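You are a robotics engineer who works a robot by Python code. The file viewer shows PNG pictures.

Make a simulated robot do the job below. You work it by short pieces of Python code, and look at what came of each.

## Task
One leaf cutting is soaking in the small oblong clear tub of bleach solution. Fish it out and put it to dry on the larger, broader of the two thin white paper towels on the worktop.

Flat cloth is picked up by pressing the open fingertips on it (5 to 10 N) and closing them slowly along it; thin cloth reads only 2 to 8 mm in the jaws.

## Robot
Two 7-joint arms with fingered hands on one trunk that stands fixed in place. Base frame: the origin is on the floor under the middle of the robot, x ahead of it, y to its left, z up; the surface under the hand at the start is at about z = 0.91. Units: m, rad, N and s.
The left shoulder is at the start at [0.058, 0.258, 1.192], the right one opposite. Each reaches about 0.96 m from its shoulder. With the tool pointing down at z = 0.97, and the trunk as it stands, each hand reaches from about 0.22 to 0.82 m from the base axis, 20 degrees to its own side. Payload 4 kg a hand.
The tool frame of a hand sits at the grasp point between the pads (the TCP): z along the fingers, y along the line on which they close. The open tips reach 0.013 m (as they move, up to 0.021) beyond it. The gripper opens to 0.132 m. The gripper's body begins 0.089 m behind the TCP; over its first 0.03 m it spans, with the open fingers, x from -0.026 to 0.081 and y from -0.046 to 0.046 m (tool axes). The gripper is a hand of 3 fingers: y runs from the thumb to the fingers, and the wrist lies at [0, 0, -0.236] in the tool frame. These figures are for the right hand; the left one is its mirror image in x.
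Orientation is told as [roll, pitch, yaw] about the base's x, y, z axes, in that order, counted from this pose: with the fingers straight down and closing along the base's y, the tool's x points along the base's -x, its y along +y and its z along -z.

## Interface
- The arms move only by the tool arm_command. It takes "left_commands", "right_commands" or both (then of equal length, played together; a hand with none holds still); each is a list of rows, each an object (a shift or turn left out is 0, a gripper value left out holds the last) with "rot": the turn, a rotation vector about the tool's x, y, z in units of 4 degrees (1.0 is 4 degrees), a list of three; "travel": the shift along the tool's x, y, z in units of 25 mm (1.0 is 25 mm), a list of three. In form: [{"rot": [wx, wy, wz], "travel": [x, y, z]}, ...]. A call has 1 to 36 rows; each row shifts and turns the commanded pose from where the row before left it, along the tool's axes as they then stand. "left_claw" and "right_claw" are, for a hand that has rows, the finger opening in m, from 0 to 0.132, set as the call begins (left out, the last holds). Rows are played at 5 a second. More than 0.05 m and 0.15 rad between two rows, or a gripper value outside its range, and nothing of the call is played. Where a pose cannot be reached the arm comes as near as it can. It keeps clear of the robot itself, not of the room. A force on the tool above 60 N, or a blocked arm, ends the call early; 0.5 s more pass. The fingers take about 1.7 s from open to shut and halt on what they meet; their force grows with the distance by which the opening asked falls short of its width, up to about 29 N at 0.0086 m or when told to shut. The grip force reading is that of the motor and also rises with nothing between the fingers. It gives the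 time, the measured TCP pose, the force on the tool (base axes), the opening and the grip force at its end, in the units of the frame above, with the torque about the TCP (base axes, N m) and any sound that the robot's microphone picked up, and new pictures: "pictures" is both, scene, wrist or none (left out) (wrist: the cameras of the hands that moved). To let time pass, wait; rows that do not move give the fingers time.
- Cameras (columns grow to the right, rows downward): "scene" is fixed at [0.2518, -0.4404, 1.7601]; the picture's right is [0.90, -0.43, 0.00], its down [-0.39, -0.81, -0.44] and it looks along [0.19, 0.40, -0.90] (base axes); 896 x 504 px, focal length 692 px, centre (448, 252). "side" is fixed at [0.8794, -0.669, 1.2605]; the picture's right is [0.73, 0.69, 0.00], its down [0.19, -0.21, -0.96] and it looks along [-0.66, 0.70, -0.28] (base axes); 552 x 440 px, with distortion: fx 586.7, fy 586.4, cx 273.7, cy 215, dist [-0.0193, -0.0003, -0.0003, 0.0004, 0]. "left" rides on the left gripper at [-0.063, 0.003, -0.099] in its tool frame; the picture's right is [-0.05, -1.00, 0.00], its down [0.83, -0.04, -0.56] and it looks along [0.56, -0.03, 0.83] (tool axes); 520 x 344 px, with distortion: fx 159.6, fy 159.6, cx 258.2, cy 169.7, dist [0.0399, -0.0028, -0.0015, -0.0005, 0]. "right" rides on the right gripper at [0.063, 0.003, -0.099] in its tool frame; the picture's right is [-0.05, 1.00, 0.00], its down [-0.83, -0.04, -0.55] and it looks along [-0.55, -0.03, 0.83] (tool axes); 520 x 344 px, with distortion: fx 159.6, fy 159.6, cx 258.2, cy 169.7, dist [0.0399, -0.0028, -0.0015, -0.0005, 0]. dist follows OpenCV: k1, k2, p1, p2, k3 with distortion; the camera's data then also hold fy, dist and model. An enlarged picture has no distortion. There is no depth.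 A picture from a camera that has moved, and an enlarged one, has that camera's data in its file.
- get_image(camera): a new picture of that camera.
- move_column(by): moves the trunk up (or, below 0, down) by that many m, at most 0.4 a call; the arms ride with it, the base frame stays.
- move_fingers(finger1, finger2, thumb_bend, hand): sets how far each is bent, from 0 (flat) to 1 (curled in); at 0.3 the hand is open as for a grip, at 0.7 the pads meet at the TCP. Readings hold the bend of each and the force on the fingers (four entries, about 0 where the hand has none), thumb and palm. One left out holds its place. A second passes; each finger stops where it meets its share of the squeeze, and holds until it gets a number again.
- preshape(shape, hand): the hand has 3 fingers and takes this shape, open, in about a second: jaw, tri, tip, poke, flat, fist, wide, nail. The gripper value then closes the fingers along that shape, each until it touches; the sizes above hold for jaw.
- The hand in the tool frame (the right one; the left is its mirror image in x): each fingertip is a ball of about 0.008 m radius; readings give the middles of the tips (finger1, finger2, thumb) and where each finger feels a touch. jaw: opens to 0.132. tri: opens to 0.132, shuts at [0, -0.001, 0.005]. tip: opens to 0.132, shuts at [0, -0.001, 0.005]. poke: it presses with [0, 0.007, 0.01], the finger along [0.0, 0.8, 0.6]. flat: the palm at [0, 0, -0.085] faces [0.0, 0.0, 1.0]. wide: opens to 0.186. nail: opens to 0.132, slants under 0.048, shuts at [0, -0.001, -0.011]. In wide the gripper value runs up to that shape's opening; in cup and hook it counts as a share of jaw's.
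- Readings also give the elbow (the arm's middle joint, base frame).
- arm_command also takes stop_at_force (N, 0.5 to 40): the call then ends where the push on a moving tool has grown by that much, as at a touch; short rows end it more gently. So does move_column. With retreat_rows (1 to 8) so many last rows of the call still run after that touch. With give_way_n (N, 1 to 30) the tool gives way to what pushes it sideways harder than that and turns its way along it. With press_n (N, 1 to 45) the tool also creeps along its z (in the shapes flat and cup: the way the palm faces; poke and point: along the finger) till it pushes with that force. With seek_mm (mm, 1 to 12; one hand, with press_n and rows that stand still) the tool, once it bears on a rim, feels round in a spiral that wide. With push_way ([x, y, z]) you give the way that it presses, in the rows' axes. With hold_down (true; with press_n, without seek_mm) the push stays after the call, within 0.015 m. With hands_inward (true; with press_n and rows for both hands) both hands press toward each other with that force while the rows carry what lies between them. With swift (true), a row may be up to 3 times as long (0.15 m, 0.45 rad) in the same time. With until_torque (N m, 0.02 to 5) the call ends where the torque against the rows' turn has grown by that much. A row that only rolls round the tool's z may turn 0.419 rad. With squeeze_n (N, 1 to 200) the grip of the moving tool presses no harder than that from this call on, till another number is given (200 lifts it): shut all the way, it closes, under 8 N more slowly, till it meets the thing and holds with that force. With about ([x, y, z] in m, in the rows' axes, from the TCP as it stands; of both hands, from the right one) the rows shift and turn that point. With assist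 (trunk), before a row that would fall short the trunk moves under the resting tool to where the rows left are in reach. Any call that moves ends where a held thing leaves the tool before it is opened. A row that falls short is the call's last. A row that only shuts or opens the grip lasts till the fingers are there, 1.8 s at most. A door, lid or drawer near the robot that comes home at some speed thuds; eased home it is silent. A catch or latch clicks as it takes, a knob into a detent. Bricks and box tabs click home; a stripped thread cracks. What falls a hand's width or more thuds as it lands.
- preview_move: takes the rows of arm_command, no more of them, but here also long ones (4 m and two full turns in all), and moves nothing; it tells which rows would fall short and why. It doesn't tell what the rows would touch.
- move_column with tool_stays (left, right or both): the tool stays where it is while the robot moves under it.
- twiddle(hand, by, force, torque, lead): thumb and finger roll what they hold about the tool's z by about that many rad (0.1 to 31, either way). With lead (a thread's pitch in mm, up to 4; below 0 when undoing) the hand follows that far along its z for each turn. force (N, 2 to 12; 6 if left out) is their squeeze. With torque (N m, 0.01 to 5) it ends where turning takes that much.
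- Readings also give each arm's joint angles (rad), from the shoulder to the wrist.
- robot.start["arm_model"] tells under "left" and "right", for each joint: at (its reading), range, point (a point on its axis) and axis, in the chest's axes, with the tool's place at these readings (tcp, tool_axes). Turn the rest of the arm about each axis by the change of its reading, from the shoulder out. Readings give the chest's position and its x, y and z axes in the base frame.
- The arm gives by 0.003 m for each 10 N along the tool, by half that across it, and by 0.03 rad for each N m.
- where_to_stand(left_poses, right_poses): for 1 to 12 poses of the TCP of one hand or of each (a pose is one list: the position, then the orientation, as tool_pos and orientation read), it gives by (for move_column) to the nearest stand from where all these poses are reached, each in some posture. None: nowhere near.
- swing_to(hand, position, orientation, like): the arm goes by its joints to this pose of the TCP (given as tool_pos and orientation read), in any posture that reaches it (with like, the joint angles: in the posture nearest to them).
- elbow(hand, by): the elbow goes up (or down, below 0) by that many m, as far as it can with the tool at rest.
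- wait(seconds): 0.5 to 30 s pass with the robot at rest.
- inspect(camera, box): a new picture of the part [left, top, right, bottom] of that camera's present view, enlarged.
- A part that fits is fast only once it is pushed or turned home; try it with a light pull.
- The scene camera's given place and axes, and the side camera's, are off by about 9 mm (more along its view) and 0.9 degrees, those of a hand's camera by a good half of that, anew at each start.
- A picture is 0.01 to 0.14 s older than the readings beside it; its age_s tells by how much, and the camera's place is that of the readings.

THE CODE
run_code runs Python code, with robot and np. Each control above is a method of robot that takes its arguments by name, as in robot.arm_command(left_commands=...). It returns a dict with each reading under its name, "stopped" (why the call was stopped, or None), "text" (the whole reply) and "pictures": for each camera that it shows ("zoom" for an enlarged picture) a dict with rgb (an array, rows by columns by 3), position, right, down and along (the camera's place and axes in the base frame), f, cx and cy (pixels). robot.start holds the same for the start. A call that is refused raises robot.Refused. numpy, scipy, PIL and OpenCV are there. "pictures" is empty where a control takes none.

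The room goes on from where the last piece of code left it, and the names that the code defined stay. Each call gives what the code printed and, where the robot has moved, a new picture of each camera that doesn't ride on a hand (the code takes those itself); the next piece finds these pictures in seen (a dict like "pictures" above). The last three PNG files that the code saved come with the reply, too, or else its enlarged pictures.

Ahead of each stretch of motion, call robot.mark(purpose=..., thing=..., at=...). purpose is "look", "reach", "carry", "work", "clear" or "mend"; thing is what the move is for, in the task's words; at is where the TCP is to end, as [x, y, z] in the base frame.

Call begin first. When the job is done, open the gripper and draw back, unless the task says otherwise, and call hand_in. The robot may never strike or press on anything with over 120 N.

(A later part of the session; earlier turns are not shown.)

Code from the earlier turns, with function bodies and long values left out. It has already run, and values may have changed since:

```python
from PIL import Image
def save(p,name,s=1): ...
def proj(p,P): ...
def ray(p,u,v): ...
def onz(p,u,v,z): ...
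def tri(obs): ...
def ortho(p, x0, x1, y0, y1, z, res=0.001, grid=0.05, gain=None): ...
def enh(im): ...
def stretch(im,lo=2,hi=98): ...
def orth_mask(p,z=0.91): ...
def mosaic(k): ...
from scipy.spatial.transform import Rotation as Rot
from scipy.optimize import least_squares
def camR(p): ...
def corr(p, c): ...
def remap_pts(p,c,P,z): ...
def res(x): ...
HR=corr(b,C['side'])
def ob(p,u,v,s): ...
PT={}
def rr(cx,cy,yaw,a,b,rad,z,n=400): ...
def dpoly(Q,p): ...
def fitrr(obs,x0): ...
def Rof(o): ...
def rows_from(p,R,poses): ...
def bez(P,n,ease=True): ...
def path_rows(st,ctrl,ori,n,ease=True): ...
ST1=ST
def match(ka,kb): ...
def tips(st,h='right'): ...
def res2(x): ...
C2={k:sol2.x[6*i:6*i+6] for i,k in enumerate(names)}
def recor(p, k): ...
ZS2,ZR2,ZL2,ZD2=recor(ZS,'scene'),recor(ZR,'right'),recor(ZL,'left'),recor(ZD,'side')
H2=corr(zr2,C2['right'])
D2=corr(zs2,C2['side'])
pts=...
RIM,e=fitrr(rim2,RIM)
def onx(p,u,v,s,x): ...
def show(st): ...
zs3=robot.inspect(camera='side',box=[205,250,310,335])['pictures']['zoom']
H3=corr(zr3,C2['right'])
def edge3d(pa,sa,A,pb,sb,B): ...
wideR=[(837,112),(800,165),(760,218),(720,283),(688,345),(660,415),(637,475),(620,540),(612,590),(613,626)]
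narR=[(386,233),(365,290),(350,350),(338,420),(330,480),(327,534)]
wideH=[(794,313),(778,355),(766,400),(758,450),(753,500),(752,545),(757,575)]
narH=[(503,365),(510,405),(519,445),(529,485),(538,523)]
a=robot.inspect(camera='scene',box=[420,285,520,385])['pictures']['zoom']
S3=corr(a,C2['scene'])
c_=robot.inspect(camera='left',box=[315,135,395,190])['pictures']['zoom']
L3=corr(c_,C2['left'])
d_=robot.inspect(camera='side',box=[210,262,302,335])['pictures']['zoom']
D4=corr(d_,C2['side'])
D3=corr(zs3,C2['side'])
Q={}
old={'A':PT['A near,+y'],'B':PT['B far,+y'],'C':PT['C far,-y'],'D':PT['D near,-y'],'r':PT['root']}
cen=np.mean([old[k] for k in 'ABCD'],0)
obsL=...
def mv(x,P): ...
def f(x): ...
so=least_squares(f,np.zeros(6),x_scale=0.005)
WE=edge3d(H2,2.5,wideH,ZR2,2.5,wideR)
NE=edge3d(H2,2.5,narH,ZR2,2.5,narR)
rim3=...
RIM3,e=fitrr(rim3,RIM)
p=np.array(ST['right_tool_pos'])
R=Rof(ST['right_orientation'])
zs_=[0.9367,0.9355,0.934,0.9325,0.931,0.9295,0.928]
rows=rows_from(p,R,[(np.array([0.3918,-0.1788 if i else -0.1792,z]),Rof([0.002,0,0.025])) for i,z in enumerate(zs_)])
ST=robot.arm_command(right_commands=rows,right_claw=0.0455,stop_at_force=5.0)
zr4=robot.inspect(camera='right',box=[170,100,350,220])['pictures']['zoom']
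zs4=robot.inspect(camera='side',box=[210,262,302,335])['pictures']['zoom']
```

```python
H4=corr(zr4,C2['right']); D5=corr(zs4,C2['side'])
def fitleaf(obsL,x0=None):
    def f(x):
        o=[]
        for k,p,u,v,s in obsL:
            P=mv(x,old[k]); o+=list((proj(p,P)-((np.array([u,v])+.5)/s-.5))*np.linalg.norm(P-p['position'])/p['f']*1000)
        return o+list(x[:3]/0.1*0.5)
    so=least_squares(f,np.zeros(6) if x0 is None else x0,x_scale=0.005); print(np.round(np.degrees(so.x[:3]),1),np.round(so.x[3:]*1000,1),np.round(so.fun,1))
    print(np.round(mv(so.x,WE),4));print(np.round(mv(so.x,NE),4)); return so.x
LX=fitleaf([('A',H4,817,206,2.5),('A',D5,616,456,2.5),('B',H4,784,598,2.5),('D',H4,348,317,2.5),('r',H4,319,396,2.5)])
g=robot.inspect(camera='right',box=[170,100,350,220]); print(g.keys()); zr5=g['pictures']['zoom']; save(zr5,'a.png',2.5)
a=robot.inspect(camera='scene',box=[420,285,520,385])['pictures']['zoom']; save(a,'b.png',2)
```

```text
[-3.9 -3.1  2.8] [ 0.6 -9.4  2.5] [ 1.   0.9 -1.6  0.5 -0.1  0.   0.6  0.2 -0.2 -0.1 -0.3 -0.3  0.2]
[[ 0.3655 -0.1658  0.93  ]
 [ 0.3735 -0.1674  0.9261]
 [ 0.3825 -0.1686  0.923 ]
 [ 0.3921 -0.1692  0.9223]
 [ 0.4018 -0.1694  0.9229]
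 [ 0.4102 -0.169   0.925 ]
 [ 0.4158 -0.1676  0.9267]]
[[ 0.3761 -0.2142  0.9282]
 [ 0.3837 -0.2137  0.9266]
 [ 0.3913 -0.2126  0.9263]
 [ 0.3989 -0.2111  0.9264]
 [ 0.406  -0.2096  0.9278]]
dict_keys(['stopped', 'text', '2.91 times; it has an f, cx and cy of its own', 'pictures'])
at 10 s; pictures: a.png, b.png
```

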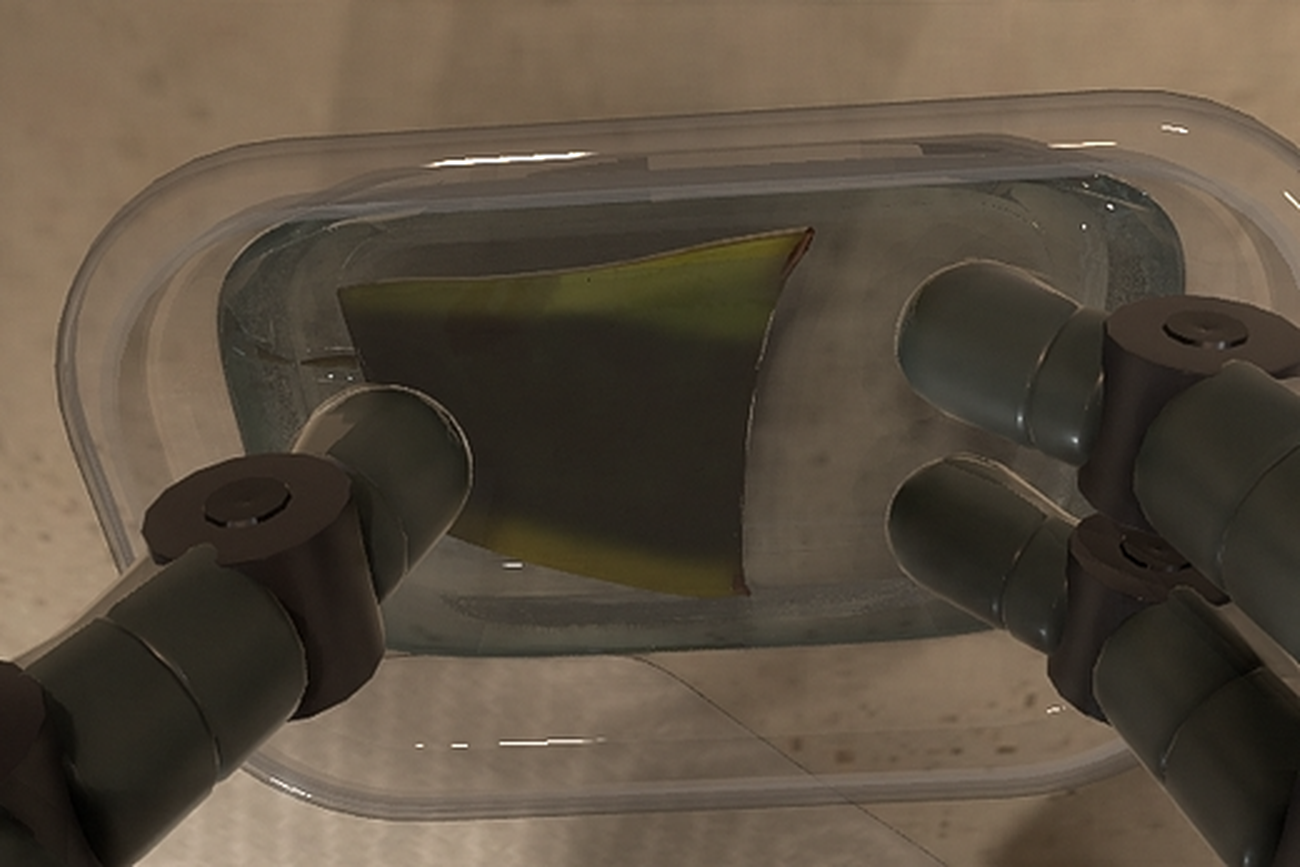

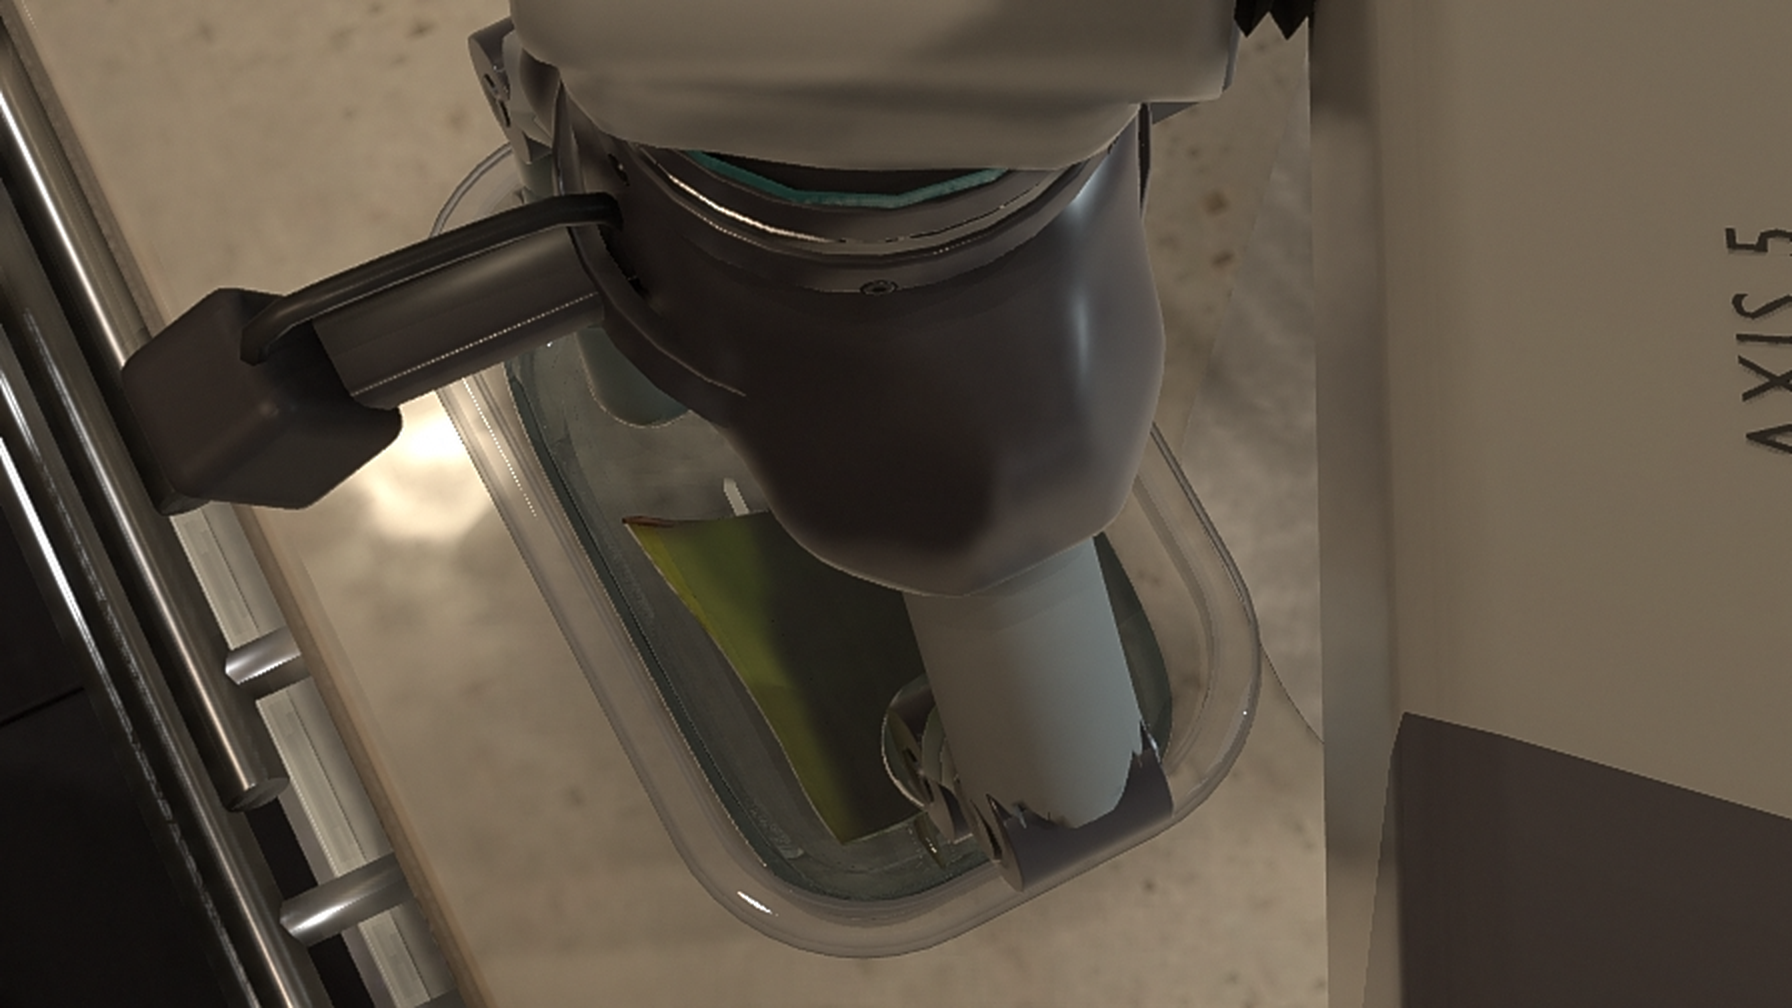

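```python
def leafmask(p):
    im=p['rgb'].astype(np.float32); return im
ims=[zr5['rgb']]
for i in range(3):
    ST=robot.wait(seconds=0.7)
    zr6=robot.inspect(camera='right',box=[170,100,350,220])['pictures']['zoom']; ims.append(zr6['rgb'])
show(ST); print(ST['t'])
Image.fromarray(np.vstack([np.hstack(ims[:2]),np.hstack(ims[2:])]).astype(np.uint8)).save('c.png')
save(zr6,'a.png',2.5)
zs6=robot.inspect(camera='side',box=[210,262,302,335])['pictures']['zoom']; save(zs6,'b.png',2.5)
```

```text
None {'tool_pos': [0.3909, -0.1788, 0.9372], 'orientation': [0.005, 0.003, 0.024], 'force': [0.5, -0.3, 0.3], 'wrist_torque': [-0.01, -0.02, 0.01], 'finger_gap': 0.0454, 'finger_force': 0.2, 'finger forces': [0.0, 0.1, 0.0, 0.0, 0.0, 0.1], 'fingertips': [[0.0118, 0.0304, 0.006], [-0.0121, 0.0306, 0.0054], [0.0005, -0.0312, 0.0045]]} []
11.9
at 12 s; pictures: scene, side, c.png, a.png, b.png
```

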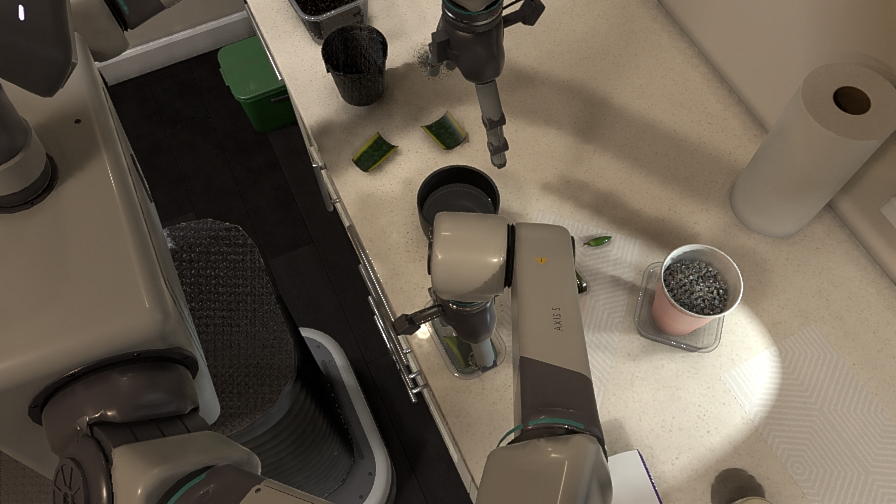

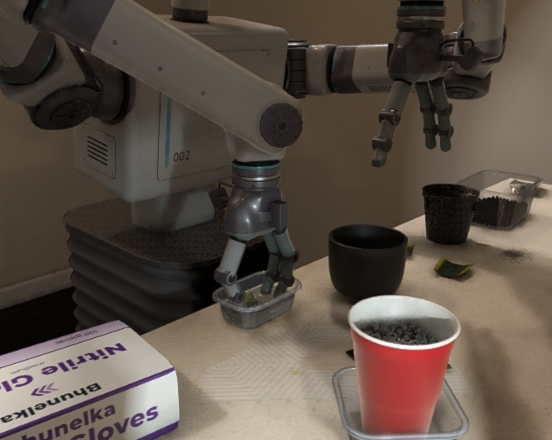

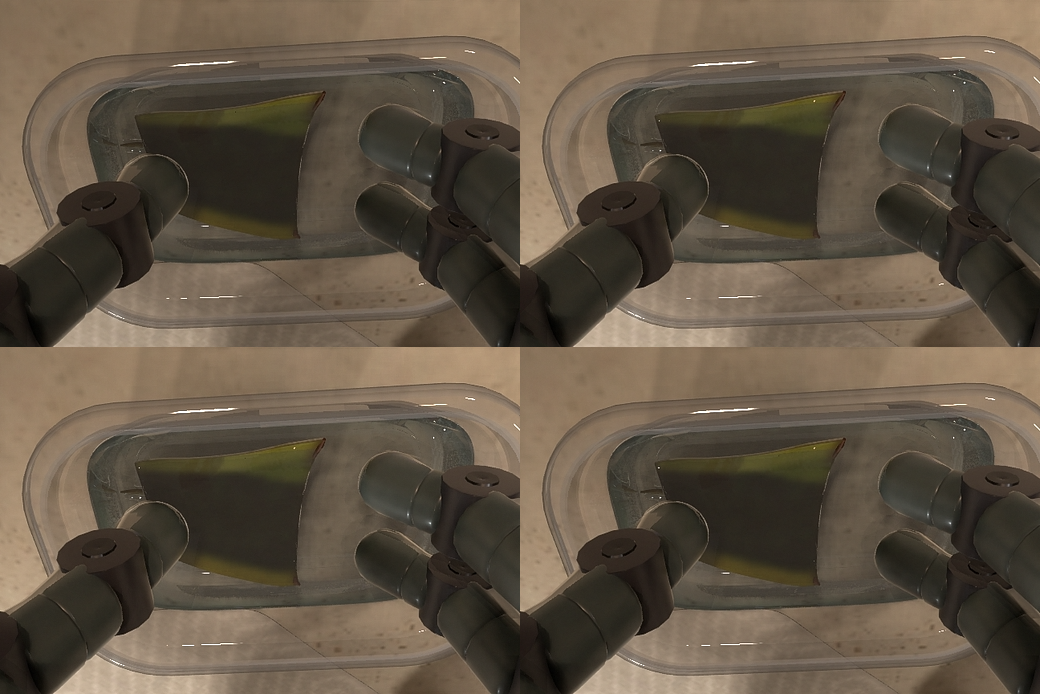

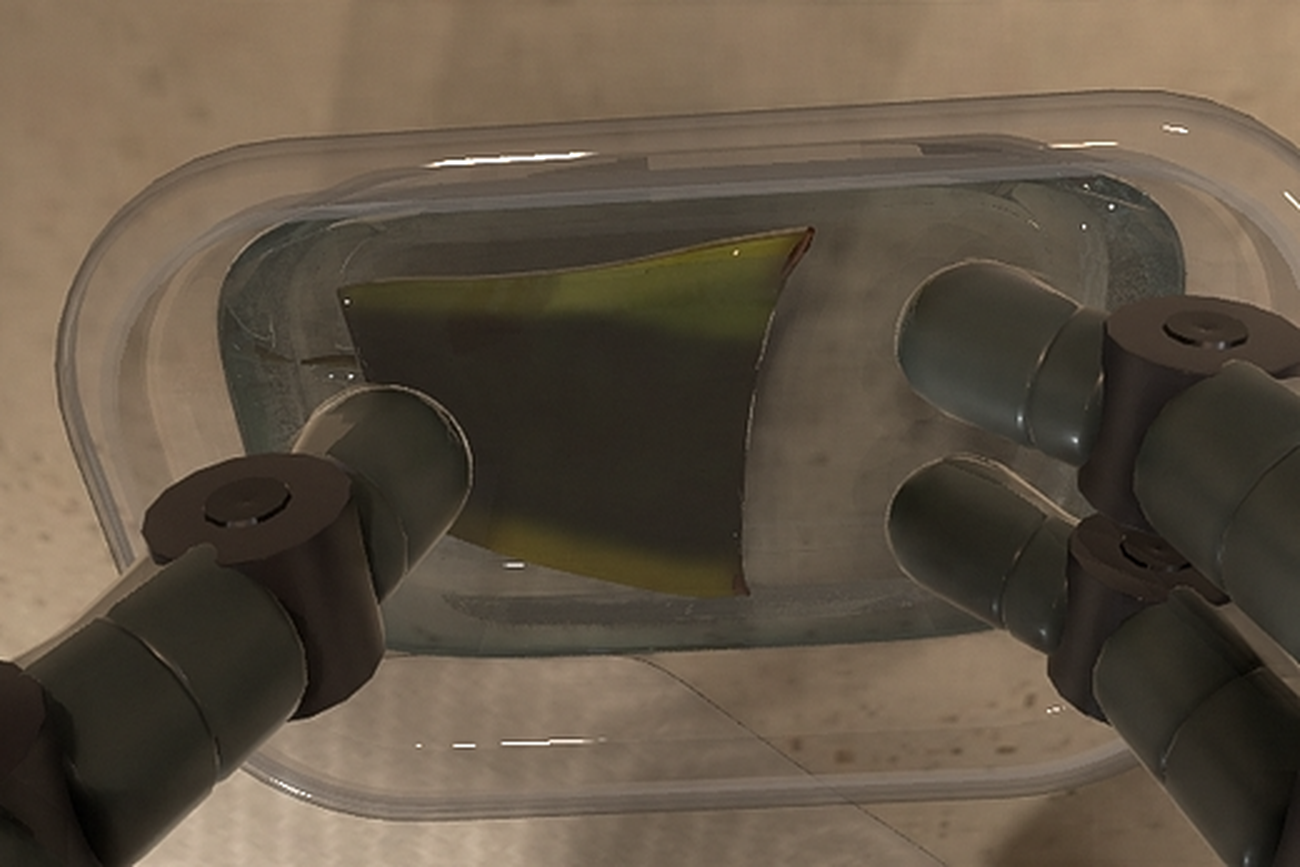

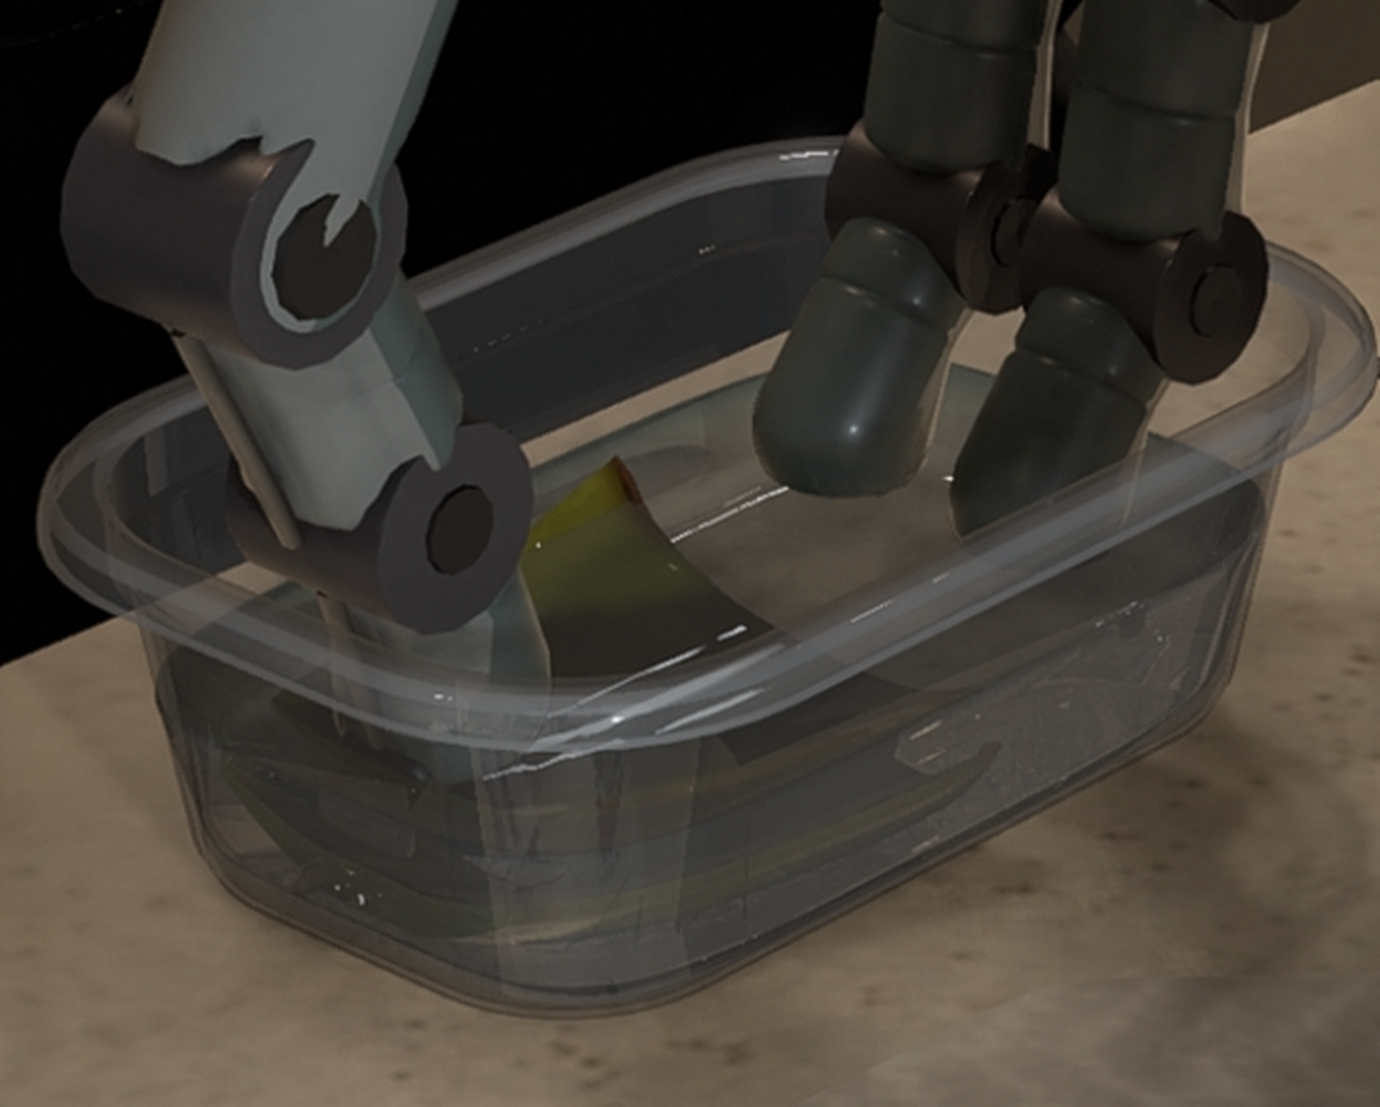

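```python
H6=corr(zr6,C2['right']); D6=corr(zs6,C2['side']); S6=corr(a,C2['scene'])
LX=fitleaf([('A',H6,815,227,2.5),('A',D6,616,456,2.5),('A',S6,622,520,2),('B',H6,750,595,2.5),('D',H6,337,290,2.5),('D',S6,843,843,2),('r',H6,302,362,2.5),('r',S6,938,868,2)])
print({k:np.round(mv(LX,v),4) for k,v in old.items()}); print(tips(ST))
```

```text
[-2.3  0.3 -1.2] [  0.3 -11.3   1.4] [ 0.9  0.8 -0.8  0.2 -0.2  0.4  0.2  0.   0.8  0.9 -1.   0.2  0.2  0.5
  0.4  1.5 -0.2  0.  -0.1]
[[ 0.367  -0.166   0.9309]
 [ 0.3747 -0.1681  0.9265]
 [ 0.3834 -0.1698  0.9228]
 [ 0.3929 -0.1711  0.9216]
 [ 0.4026 -0.172   0.9216]
 [ 0.4111 -0.1722  0.9233]
 [ 0.4168 -0.1713  0.9246]]
[[ 0.374  -0.215   0.9272]
 [ 0.3815 -0.215   0.9253]
 [ 0.3891 -0.2144  0.9245]
 [ 0.3969 -0.2135  0.9242]
 [ 0.4041 -0.2125  0.9252]]
{'A': array([ 0.3672, -0.1664,  0.9314]), 'B': array([ 0.4171, -0.1714,  0.9243]), 'C': array([ 0.4038, -0.2131,  0.9257]), 'D': array([ 0.3738, -0.2151,  0.9286]), 'r': array([ 0.3848, -0.223 ,  0.9219])}
[[ 0.37835567 -0.14866274  0.9313875 ]
 [ 0.40224576 -0.14789221  0.93191679]
 [ 0.39113436 -0.20998047  0.93254558]]
at 12 s; pictures: none, as the robot has not moved
```

```python
robot.mark(purpose='mend',thing='leaf cutting that drifted under the thumb: slide it back to the middle of the tub',at=[0.3912,-0.1793,0.930])
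p=np.array(ST['right_tool_pos']);R=Rof(ST['right_orientation'])
rows=rows_from(p,R,[(np.array([0.3912,-0.1793,z]),R) for z in np.linspace(0.9358,0.9288,6)])
ST=robot.arm_command(right_commands=rows,stop_at_force=2.0)
show(ST); print(tips(ST),ST['right_bend'])
zr7=robot.inspect(camera='right',box=[170,100,350,220])['pictures']['zoom']; save(zr7,'a.png',2.5)
zs7=robot.inspect(camera='side',box=[210,262,302,335])['pictures']['zoom']; save(zs7,'b.png',2.5)
```

```text
stopped in row 5 (right hand): the force on the tool changed by as much as was asked; the commanded pose now lies on the row's line, as far along as the tool got {'tool_pos': [0.3925, -0.1801, 0.9322], 'orientation': [0.003, 0.003, 0.024], 'force': [0.6, 0.4, 0.7], 'wrist_torque': [-0.06, -0.01, -0.01], 'finger_gap': 0.0452, 'finger_force': 0.0, 'finger forces': [0.3, 0.1, 0.0, 0.0, 0.6, 0.0], 'fingertips': [[0.0118, 0.0304, 0.006], [-0.0122, 0.0297, 0.0048], [0.0001, -0.0308, 0.0034]]} ['right_touch: [[0.0131, 0.0537, -0.0146], -, [0.0003, -0.0503, -0.0158]]']
[[ 0.37995577 -0.14997449  0.92632665]
 [ 0.40396923 -0.15010186  0.92745254]
 [ 0.39312844 -0.21088345  0.92870793]] [0.56, 0.56, 0.56]
at 14 s; pictures: scene, side, a.png, b.png
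```

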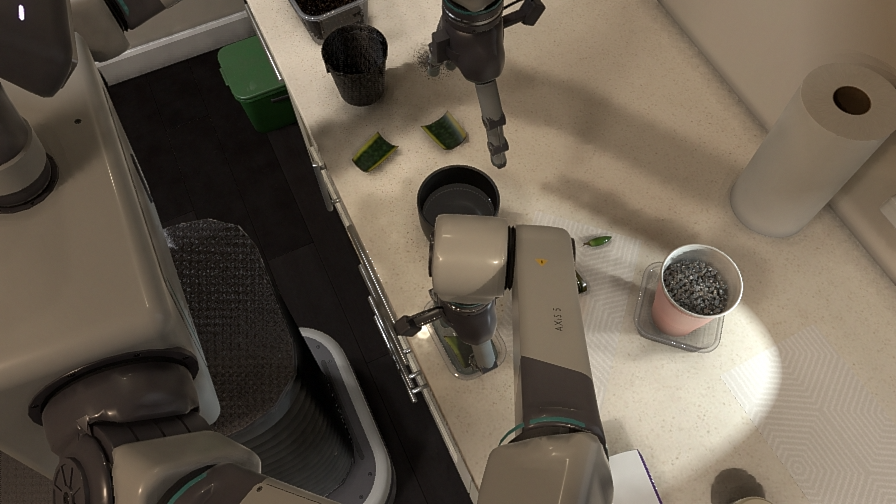

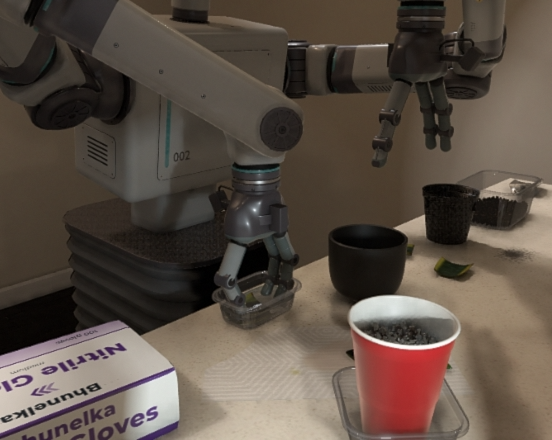

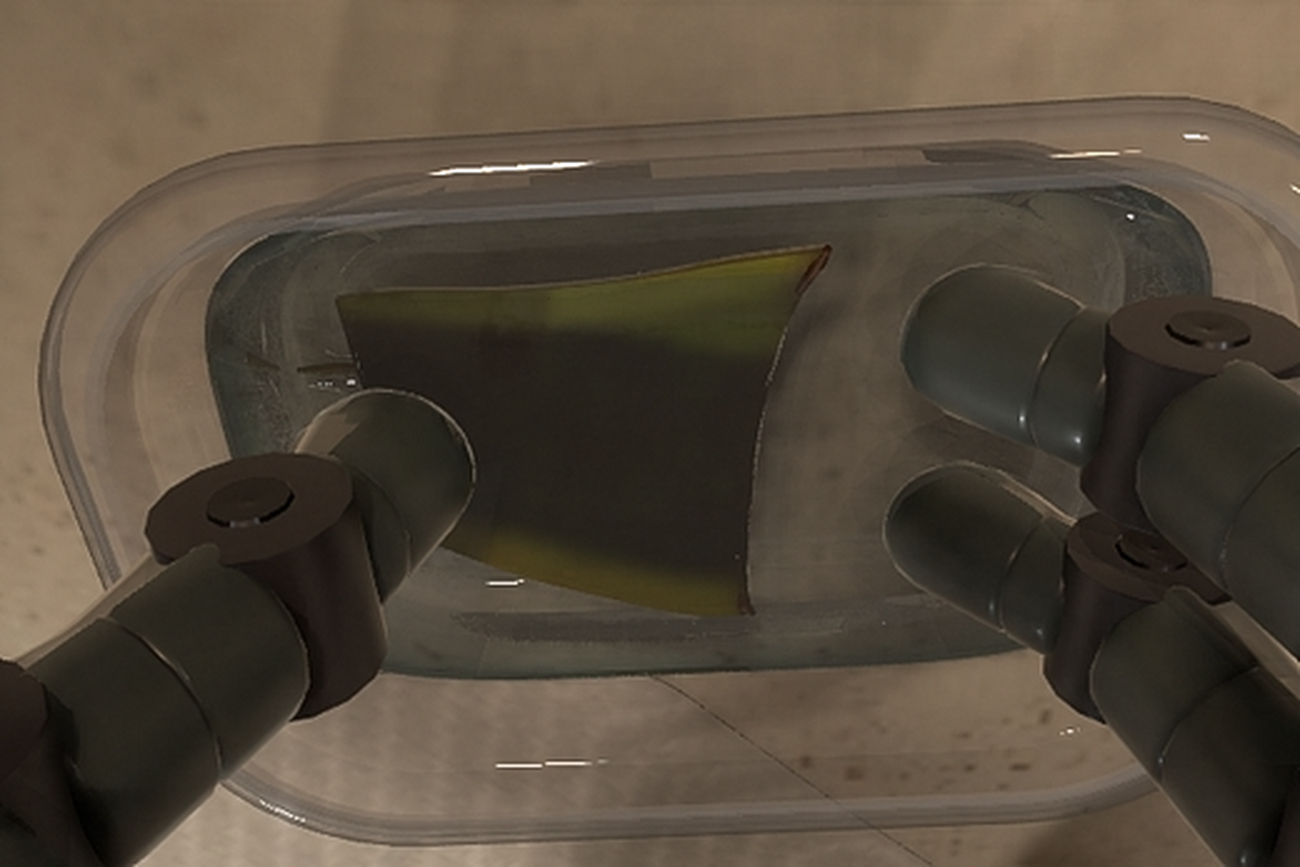

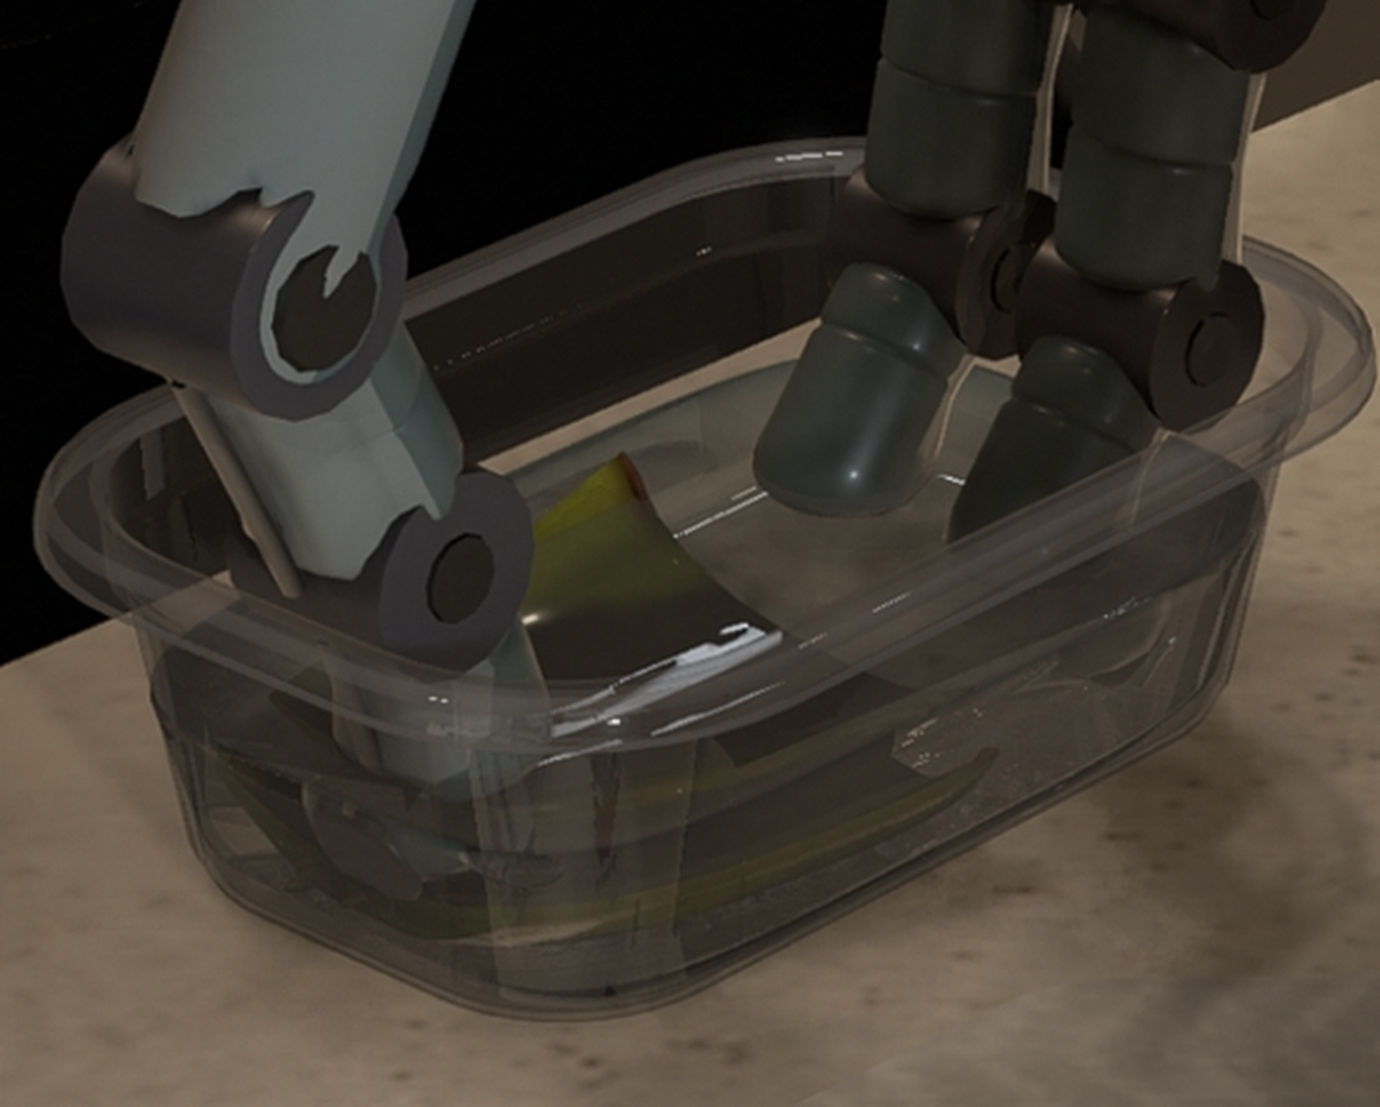

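```python
ZW=0.9303
def refr(p,u,v,zw=ZW,n=1.33):
    d=ray(p,u,v); o=p['position']+d*(zw-p['position'][2])/d[2]
    t=d[:2]/n; return o,np.r_[t,-np.sqrt(1-t@t)]
def trir(obs,zw=ZW):
    A=np.zeros((3,3));b=np.zeros(3);L=[refr(p,u,v,zw) for p,u,v in obs]
    for o,d in L:
        M=np.eye(3)-np.outer(d,d);A+=M;b+=M@o
    X=np.linalg.solve(A,b); return X,[round(1000*np.linalg.norm(np.cross(X-o,d)),2) for o,d in L]
oldr={'A':PT['A near,+y']}
for k,kk in (('B far,+y','B'),('C far,-y','C'),('D near,-y','D'),('root','r')):
    X,e=trir(pts[k]); oldr[kk]=X; print(k,np.round(X,4),e)
def onzr(p,u,v,z,zw=ZW):
    if z>=zw: return onz(p,u,v,z)
    o,d=refr(p,u,v,zw); return o+d*(z-zw)/d[2]
def edge3r(pa,sa,A,pb,sb,B):
    A=(np.array(A,float)+.5)/sa-.5;B=(np.array(B,float)+.5)/sb-.5; out=[]
    zs_=np.arange(0.908,0.935,0.0001)
    PB=[np.array([onzr(pb,u,v,z) for u,v in B])[:,:2] for z in zs_]
    for u,v in A:
        P=np.array([onzr(pa,u,v,z) for z in zs_]); d=[dpoly(pb_,q[:2]) for pb_,q in zip(PB,P)]; out.append(P[int(np.argmin(d))])
    return np.round(np.array(out),4)
WEr=edge3r(H2,2.5,wideH,ZR2,2.5,wideR); NEr=edge3r(H2,2.5,narH,ZR2,2.5,narR); print(WEr);print(NEr)
H7=corr(zr7,C2['right']); D7=corr(zs7,C2['side'])
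for k,uv in (('A',(831,244)),('B',(754,614)),('D',(335,298)),('r',(297,370))):
    print(k,np.round(onzr(H7,(uv[0]+.5)/2.5-.5,(uv[1]+.5)/2.5-.5,oldr[k][2],0.931),4))
# knuckle centres in the tool frame from the side pictures
def knuck(D,s,st,obs):
    p0=np.array(st['right_tool_pos']);Rt=Rof(st['right_orientation']);out={}
    for nm,uv,xt in obs:
        d=Rt.T@ray(D,(uv[0]+.5)/s-.5,(uv[1]+.5)/s-.5);o=Rt.T@(D['position']-p0); out[nm]=np.round((o+d*(xt-o[0])/d[0])[1:]*1000,1)
    return out
HR2=recor(HR,'side')
print(knuck(HR2,2,robot.start,[('tD',(228,445),-0.012),('tP',(296,220),-0.013),('fD',(995,398),-0.0225),('fP',(945,215),-0.0235)]))
print(knuck(D2,2.5,ST1,[('tD',(548,495),-0.012),('tP',(487,362),-0.013),('fD',(901,412),-0.0225),('fP',(929,245),-0.0235)]))
print(knuck(D7,2.5,ST,[('tD',(461,578),-0.012),('tP',(326,312),-0.013),('fD',(1212,350),-0.0225)]))
```

```text
B far,+y [ 0.4165 -0.1594  0.9212] [np.float64(0.39), np.float64(0.28), np.float64(0.21)]
C far,-y [ 0.4041 -0.2013  0.9204] [np.float64(0.7), np.float64(0.32), np.float64(0.2), np.float64(0.55)]
D near,-y [ 0.3742 -0.204   0.9225] [np.float64(0.14), np.float64(0.38), np.float64(0.17), np.float64(0.13)]
root [ 0.3853 -0.2116  0.915 ] [np.float64(0.17), np.float64(0.11), np.float64(0.16)]
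[[ 0.3662 -0.1554  0.9304]
 [ 0.3741 -0.1571  0.9235]
 [ 0.3829 -0.1584  0.9184]
 [ 0.3925 -0.1595  0.9168]
 [ 0.4021 -0.1601  0.917 ]
 [ 0.4105 -0.1603  0.9194]
 [ 0.4161 -0.1593  0.9215]]
[[ 0.3743 -0.204   0.9226]
 [ 0.3819 -0.2038  0.9199]
 [ 0.3894 -0.203   0.9189]
 [ 0.3972 -0.2019  0.9187]
 [ 0.4043 -0.2008  0.9201]]
A [ 0.3691 -0.1671  0.9309]
B [ 0.4185 -0.1723  0.9212]
D [ 0.3759 -0.2163  0.9225]
r [ 0.3865 -0.2235  0.915 ]
{'tD': array([-72.5, -17.2]), 'tP': array([-58.8, -48.9]), 'fD': array([ 68. , -18.3]), 'fP': array([ 56.6, -49.9])}
{'tD': array([-43.3, -18.4]), 'tP': array([-58.8, -48.2]), 'fD': array([ 44.2, -14.9]), 'fP': array([ 50.9, -48.3])}
{'tD': array([-40.7, -18.8]), 'tP': array([-56.4, -48. ]), 'fD': array([ 42.1, -14.8])}
at 14 s; pictures: none, as the robot has not moved
```

```python
def goto(st,P,ori=None,n=3,**kw):
    p=np.array(st['right_tool_pos']);R=Rof(st['right_orientation']);Q=R if ori is None else Rof(ori)
    w=Rot.from_matrix(R.T@Q).as_rotvec()
    rows=rows_from(p,R,[(p+(np.array(P)-p)*u,R@Rot.from_rotvec(w*u).as_matrix()) for u in np.arange(1,n+1)/n])
    return robot.arm_command(right_commands=rows,**kw)
ST=goto(ST,[0.3945,-0.1792,0.9320],n=1,right_claw=0.040); show(ST)
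ST=goto(ST,[0.3947,-0.1792,0.9275],n=5,stop_at_force=1.5); show(ST); print(tips(ST),ST['right_bend'])
zr8=robot.inspect(camera='right',box=[170,100,350,220])['pictures']['zoom']; save(zr8,'a.png',2.5)
zs8=robot.inspect(camera='side',box=[210,262,302,335])['pictures']['zoom']; save(zs8,'b.png',2.5)
```

```text
stopped in row 1 (right hand): the held thing left the tool; the commanded pose is now the measured one {'tool_pos': [0.3935, -0.1786, 0.9316], 'orientation': [0.005, 0.003, 0.024], 'force': [0.2, -0.1, -0.1], 'wrist_torque': [-0.01, -0.01, -0.01], 'finger_gap': 0.0398, 'finger_force': 0.1, 'finger forces': [0.1, 0.4, 0.0, 0.0, 0.0, 0.0], 'fingertips': [[0.0119, 0.0286, 0.0062], [-0.0114, 0.0288, 0.0063], [-0.0006, -0.0302, 0.0051]]} ['right_touch: [-, [-0.014, 0.0527, -0.0145], -]']
stopped in row 5 (right hand): the force on the tool changed by as much as was asked; the commanded pose now lies on the row's line, as far along as the tool got {'tool_pos': [0.396, -0.1788, 0.9274], 'orientation': [0.003, 0.001, 0.024], 'force': [-0.2, -0.1, 1.1], 'wrist_torque': [-0.06, -0.05, 0.0], 'finger_gap': 0.0408, 'finger_force': 0.1, 'finger forces': [0.1, 0.5, 0.0, 0.0, 1.1, 0.0], 'fingertips': [[0.0112, 0.028, 0.0045], [-0.013, 0.0277, 0.0051], [0.0, -0.029, 0.0041]]} ['right_touch: [-, [-0.0138, 0.0533, -0.0184], [-0.0002, -0.0502, -0.0183]]']
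[[ 0.38412656 -0.15106357  0.92299522]
 [ 0.40832613 -0.15078096  0.92237013]
 [ 0.39669145 -0.20777932  0.92321302]] [0.58, 0.58, 0.58]
at 16 s; pictures: scene, side, a.png, b.png
```

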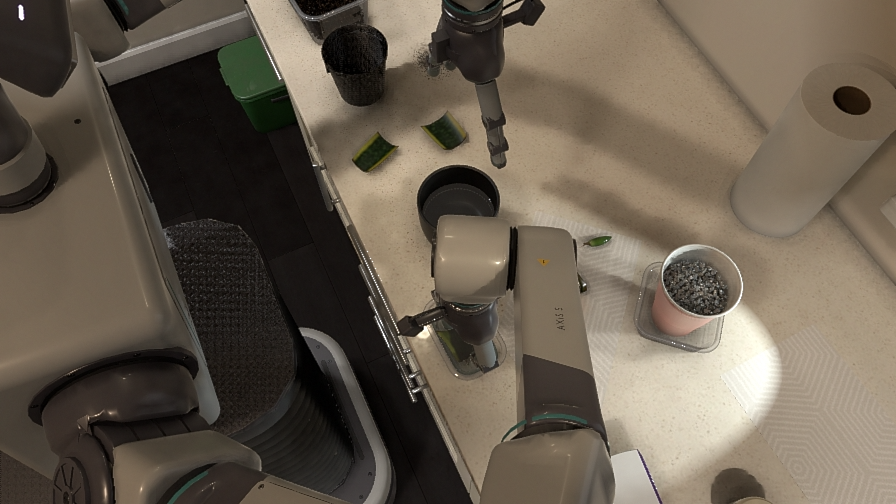

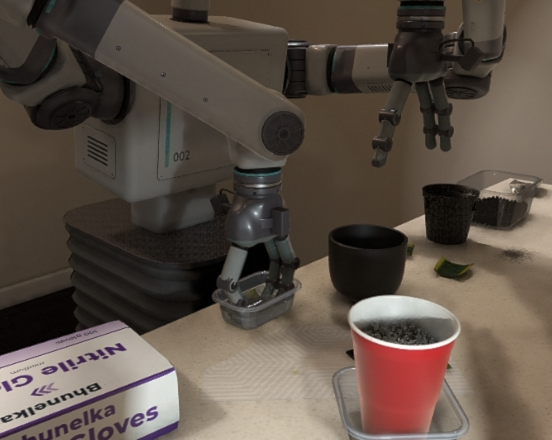

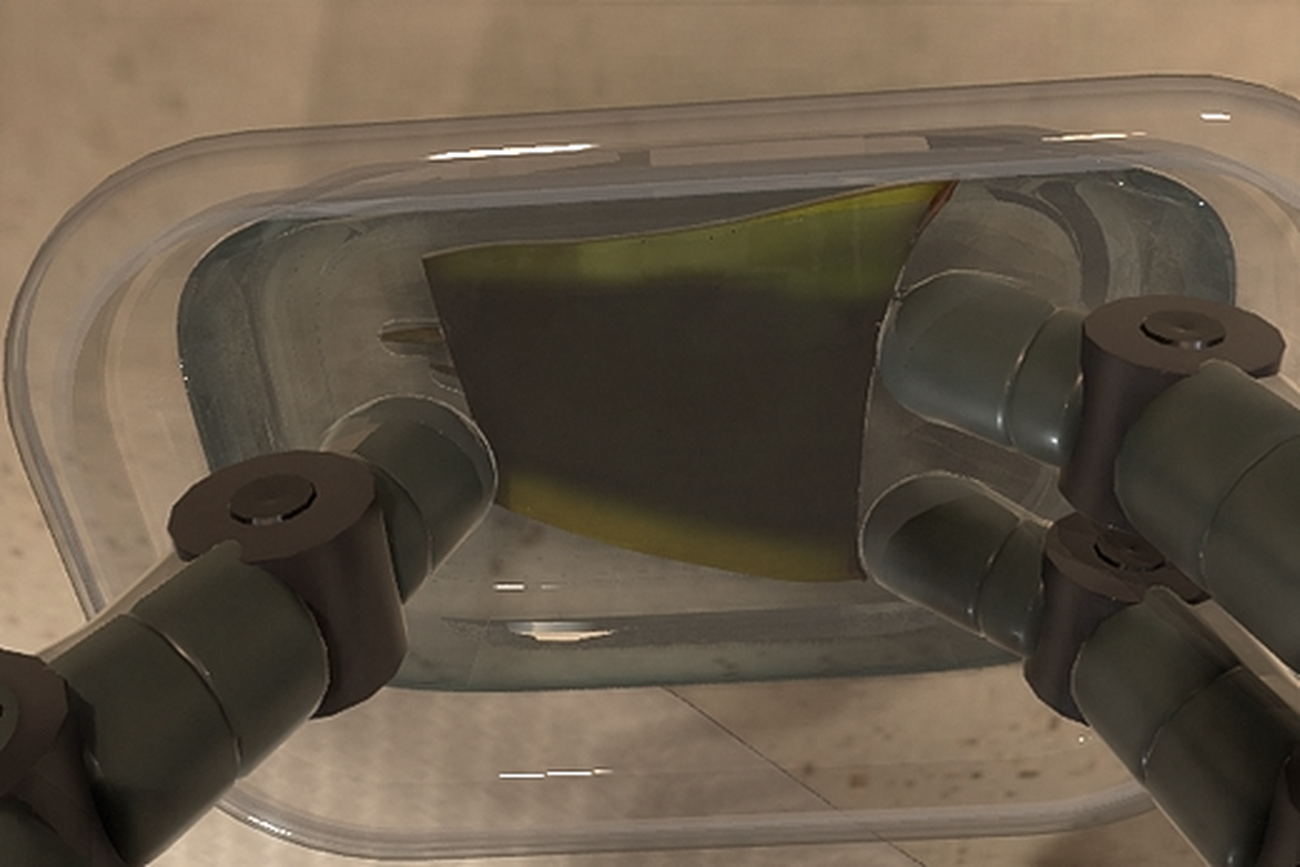

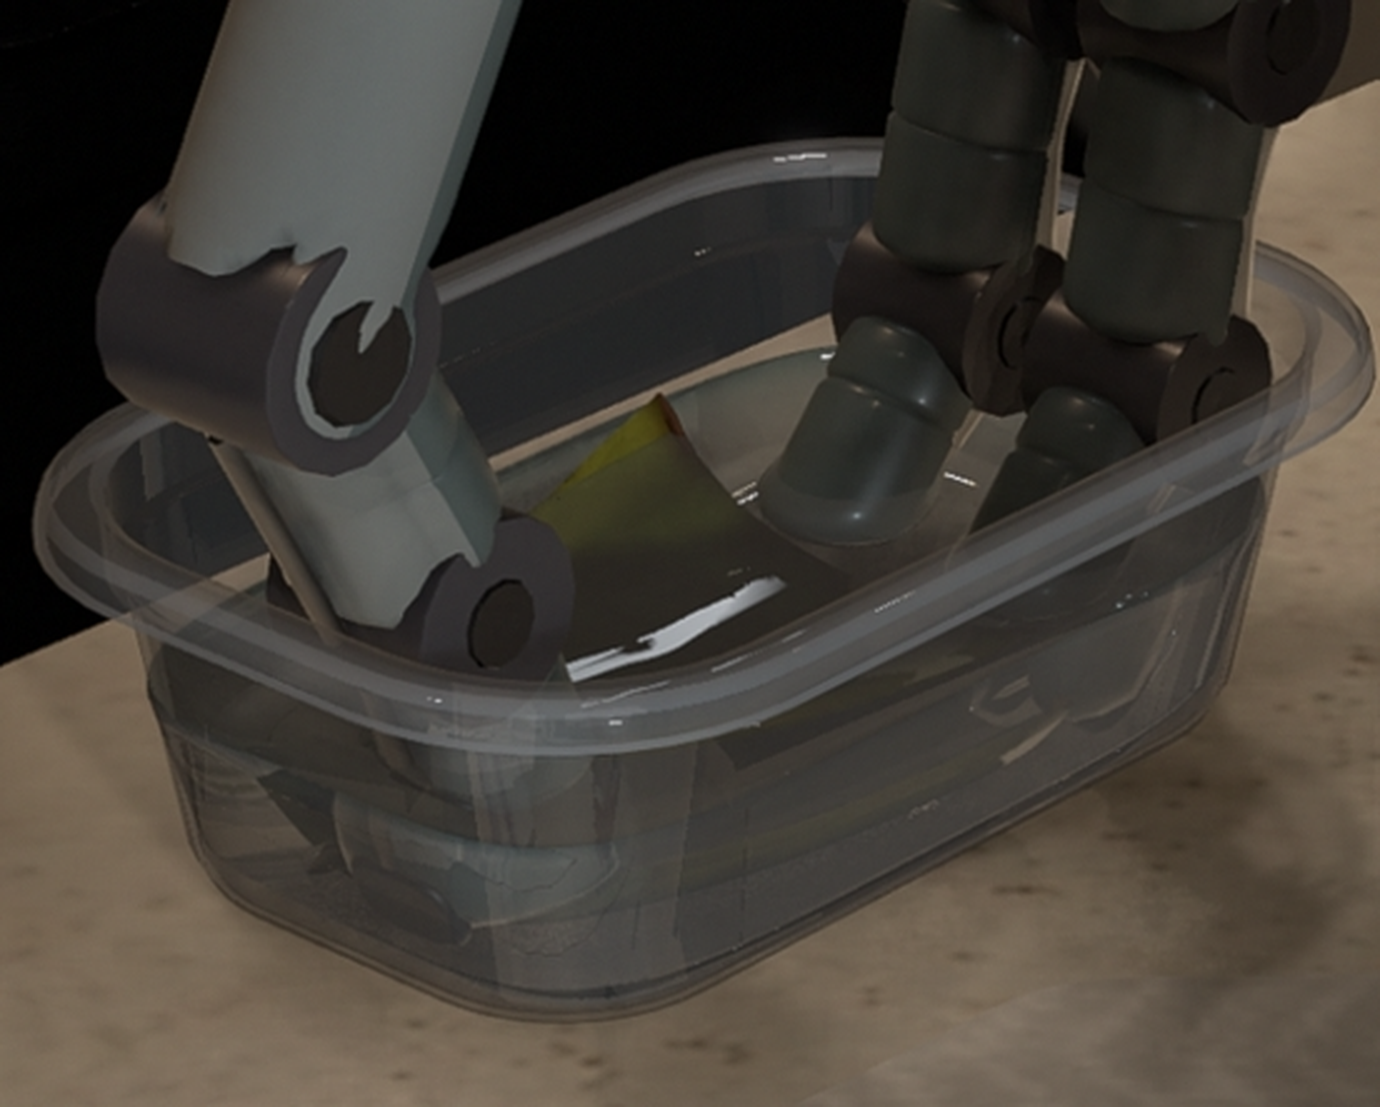

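```python
zr9=robot.inspect(camera='right',box=[190,110,330,205])['pictures']['zoom']; save(zr9,'a.png',2.5)
zr9b=robot.inspect(camera='right',box=[170,100,350,220])['pictures']['zoom']; save(zr9b,'b.png',2.5)
H9=corr(zr9b,C2['right']); D8=corr(zs8,C2['side'])
cenr=np.mean([oldr[k] for k in 'ABCD'],0)
def mvr(x,P): return Rot.from_rotvec(x[:3]).apply(P-cenr)+cenr+x[3:]
def fitr(obs,zw=0.9315):
    def f(x):
        o=[]
        for k,p,u,v,s in obs:
            P=mvr(x,oldr[k]); o+=list((onzr(p,(u+.5)/s-.5,(v+.5)/s-.5,P[2],zw)-P)[:2]*1000*(0.3 if abs(p['along'][2])<0.5 else 1))
        return o+list(x[:3]/0.05*0.5)+[x[5]/0.002*0.5]
    so=least_squares(f,np.zeros(6),x_scale=0.005); print(np.round(np.degrees(so.x[:3]),1),np.round(so.x[3:]*1000,1),np.round(so.fun,1)); return so.x
H8=corr(zr8,C2['right'])
LX=fitr([('A',H8,958,178,2.5),('A',D8,662,393,2.5),('B',H8,866,580,2.5),('D',H8,422,259,2.5),('C',H8,497,505,2.5),('r',H8,383,337,2.5)])
print(np.round(mvr(LX,WEr),4));print(np.round(mvr(LX,NEr),4))
TPn=tips(ST)
for i,(E,rad) in enumerate(((WEr,0.008),(WEr,0.008),(NEr,0.009))):
    E=mvr(LX,E); t=np.linspace(0,len(E)-1,200); Ei=np.stack([np.interp(t,np.arange(len(E)),E[:,j]) for j in range(3)],1)
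    d=np.linalg.norm(Ei-TPn[i],axis=1); j=d.argmin(); print(i,round((d[j]-rad)*1000,1),np.round((Ei[j]-TPn[i])/d[j],2))
```

```text
[0.6 2.2 1.7] [-2.3  0.1  1.2] [-0.   0.2  0.   0.1 -0.  -0.1  0.1 -0.5  0.2  0.2 -0.2  0.3  0.1  0.4
  0.3  0.3]
[[ 0.3634 -0.1561  0.9328]
 [ 0.3711 -0.1575  0.9256]
 [ 0.3797 -0.1585  0.9202]
 [ 0.3893 -0.1593  0.9182]
 [ 0.3989 -0.1596  0.918 ]
 [ 0.4074 -0.1596  0.9201]
 [ 0.4131 -0.1585  0.922 ]]
[[ 0.3726 -0.2044  0.9242]
 [ 0.3801 -0.2039  0.9212]
 [ 0.3875 -0.2029  0.9199]
 [ 0.3953 -0.2016  0.9194]
 [ 0.4024 -0.2003  0.9206]]
0 0.5 [-0.15 -0.9  -0.4 ]
1 0.6 [ 0.23 -0.96 -0.15]
2 -1.6 [-0.08  0.86 -0.5 ]
at 16 s; pictures: a.png, b.png
```

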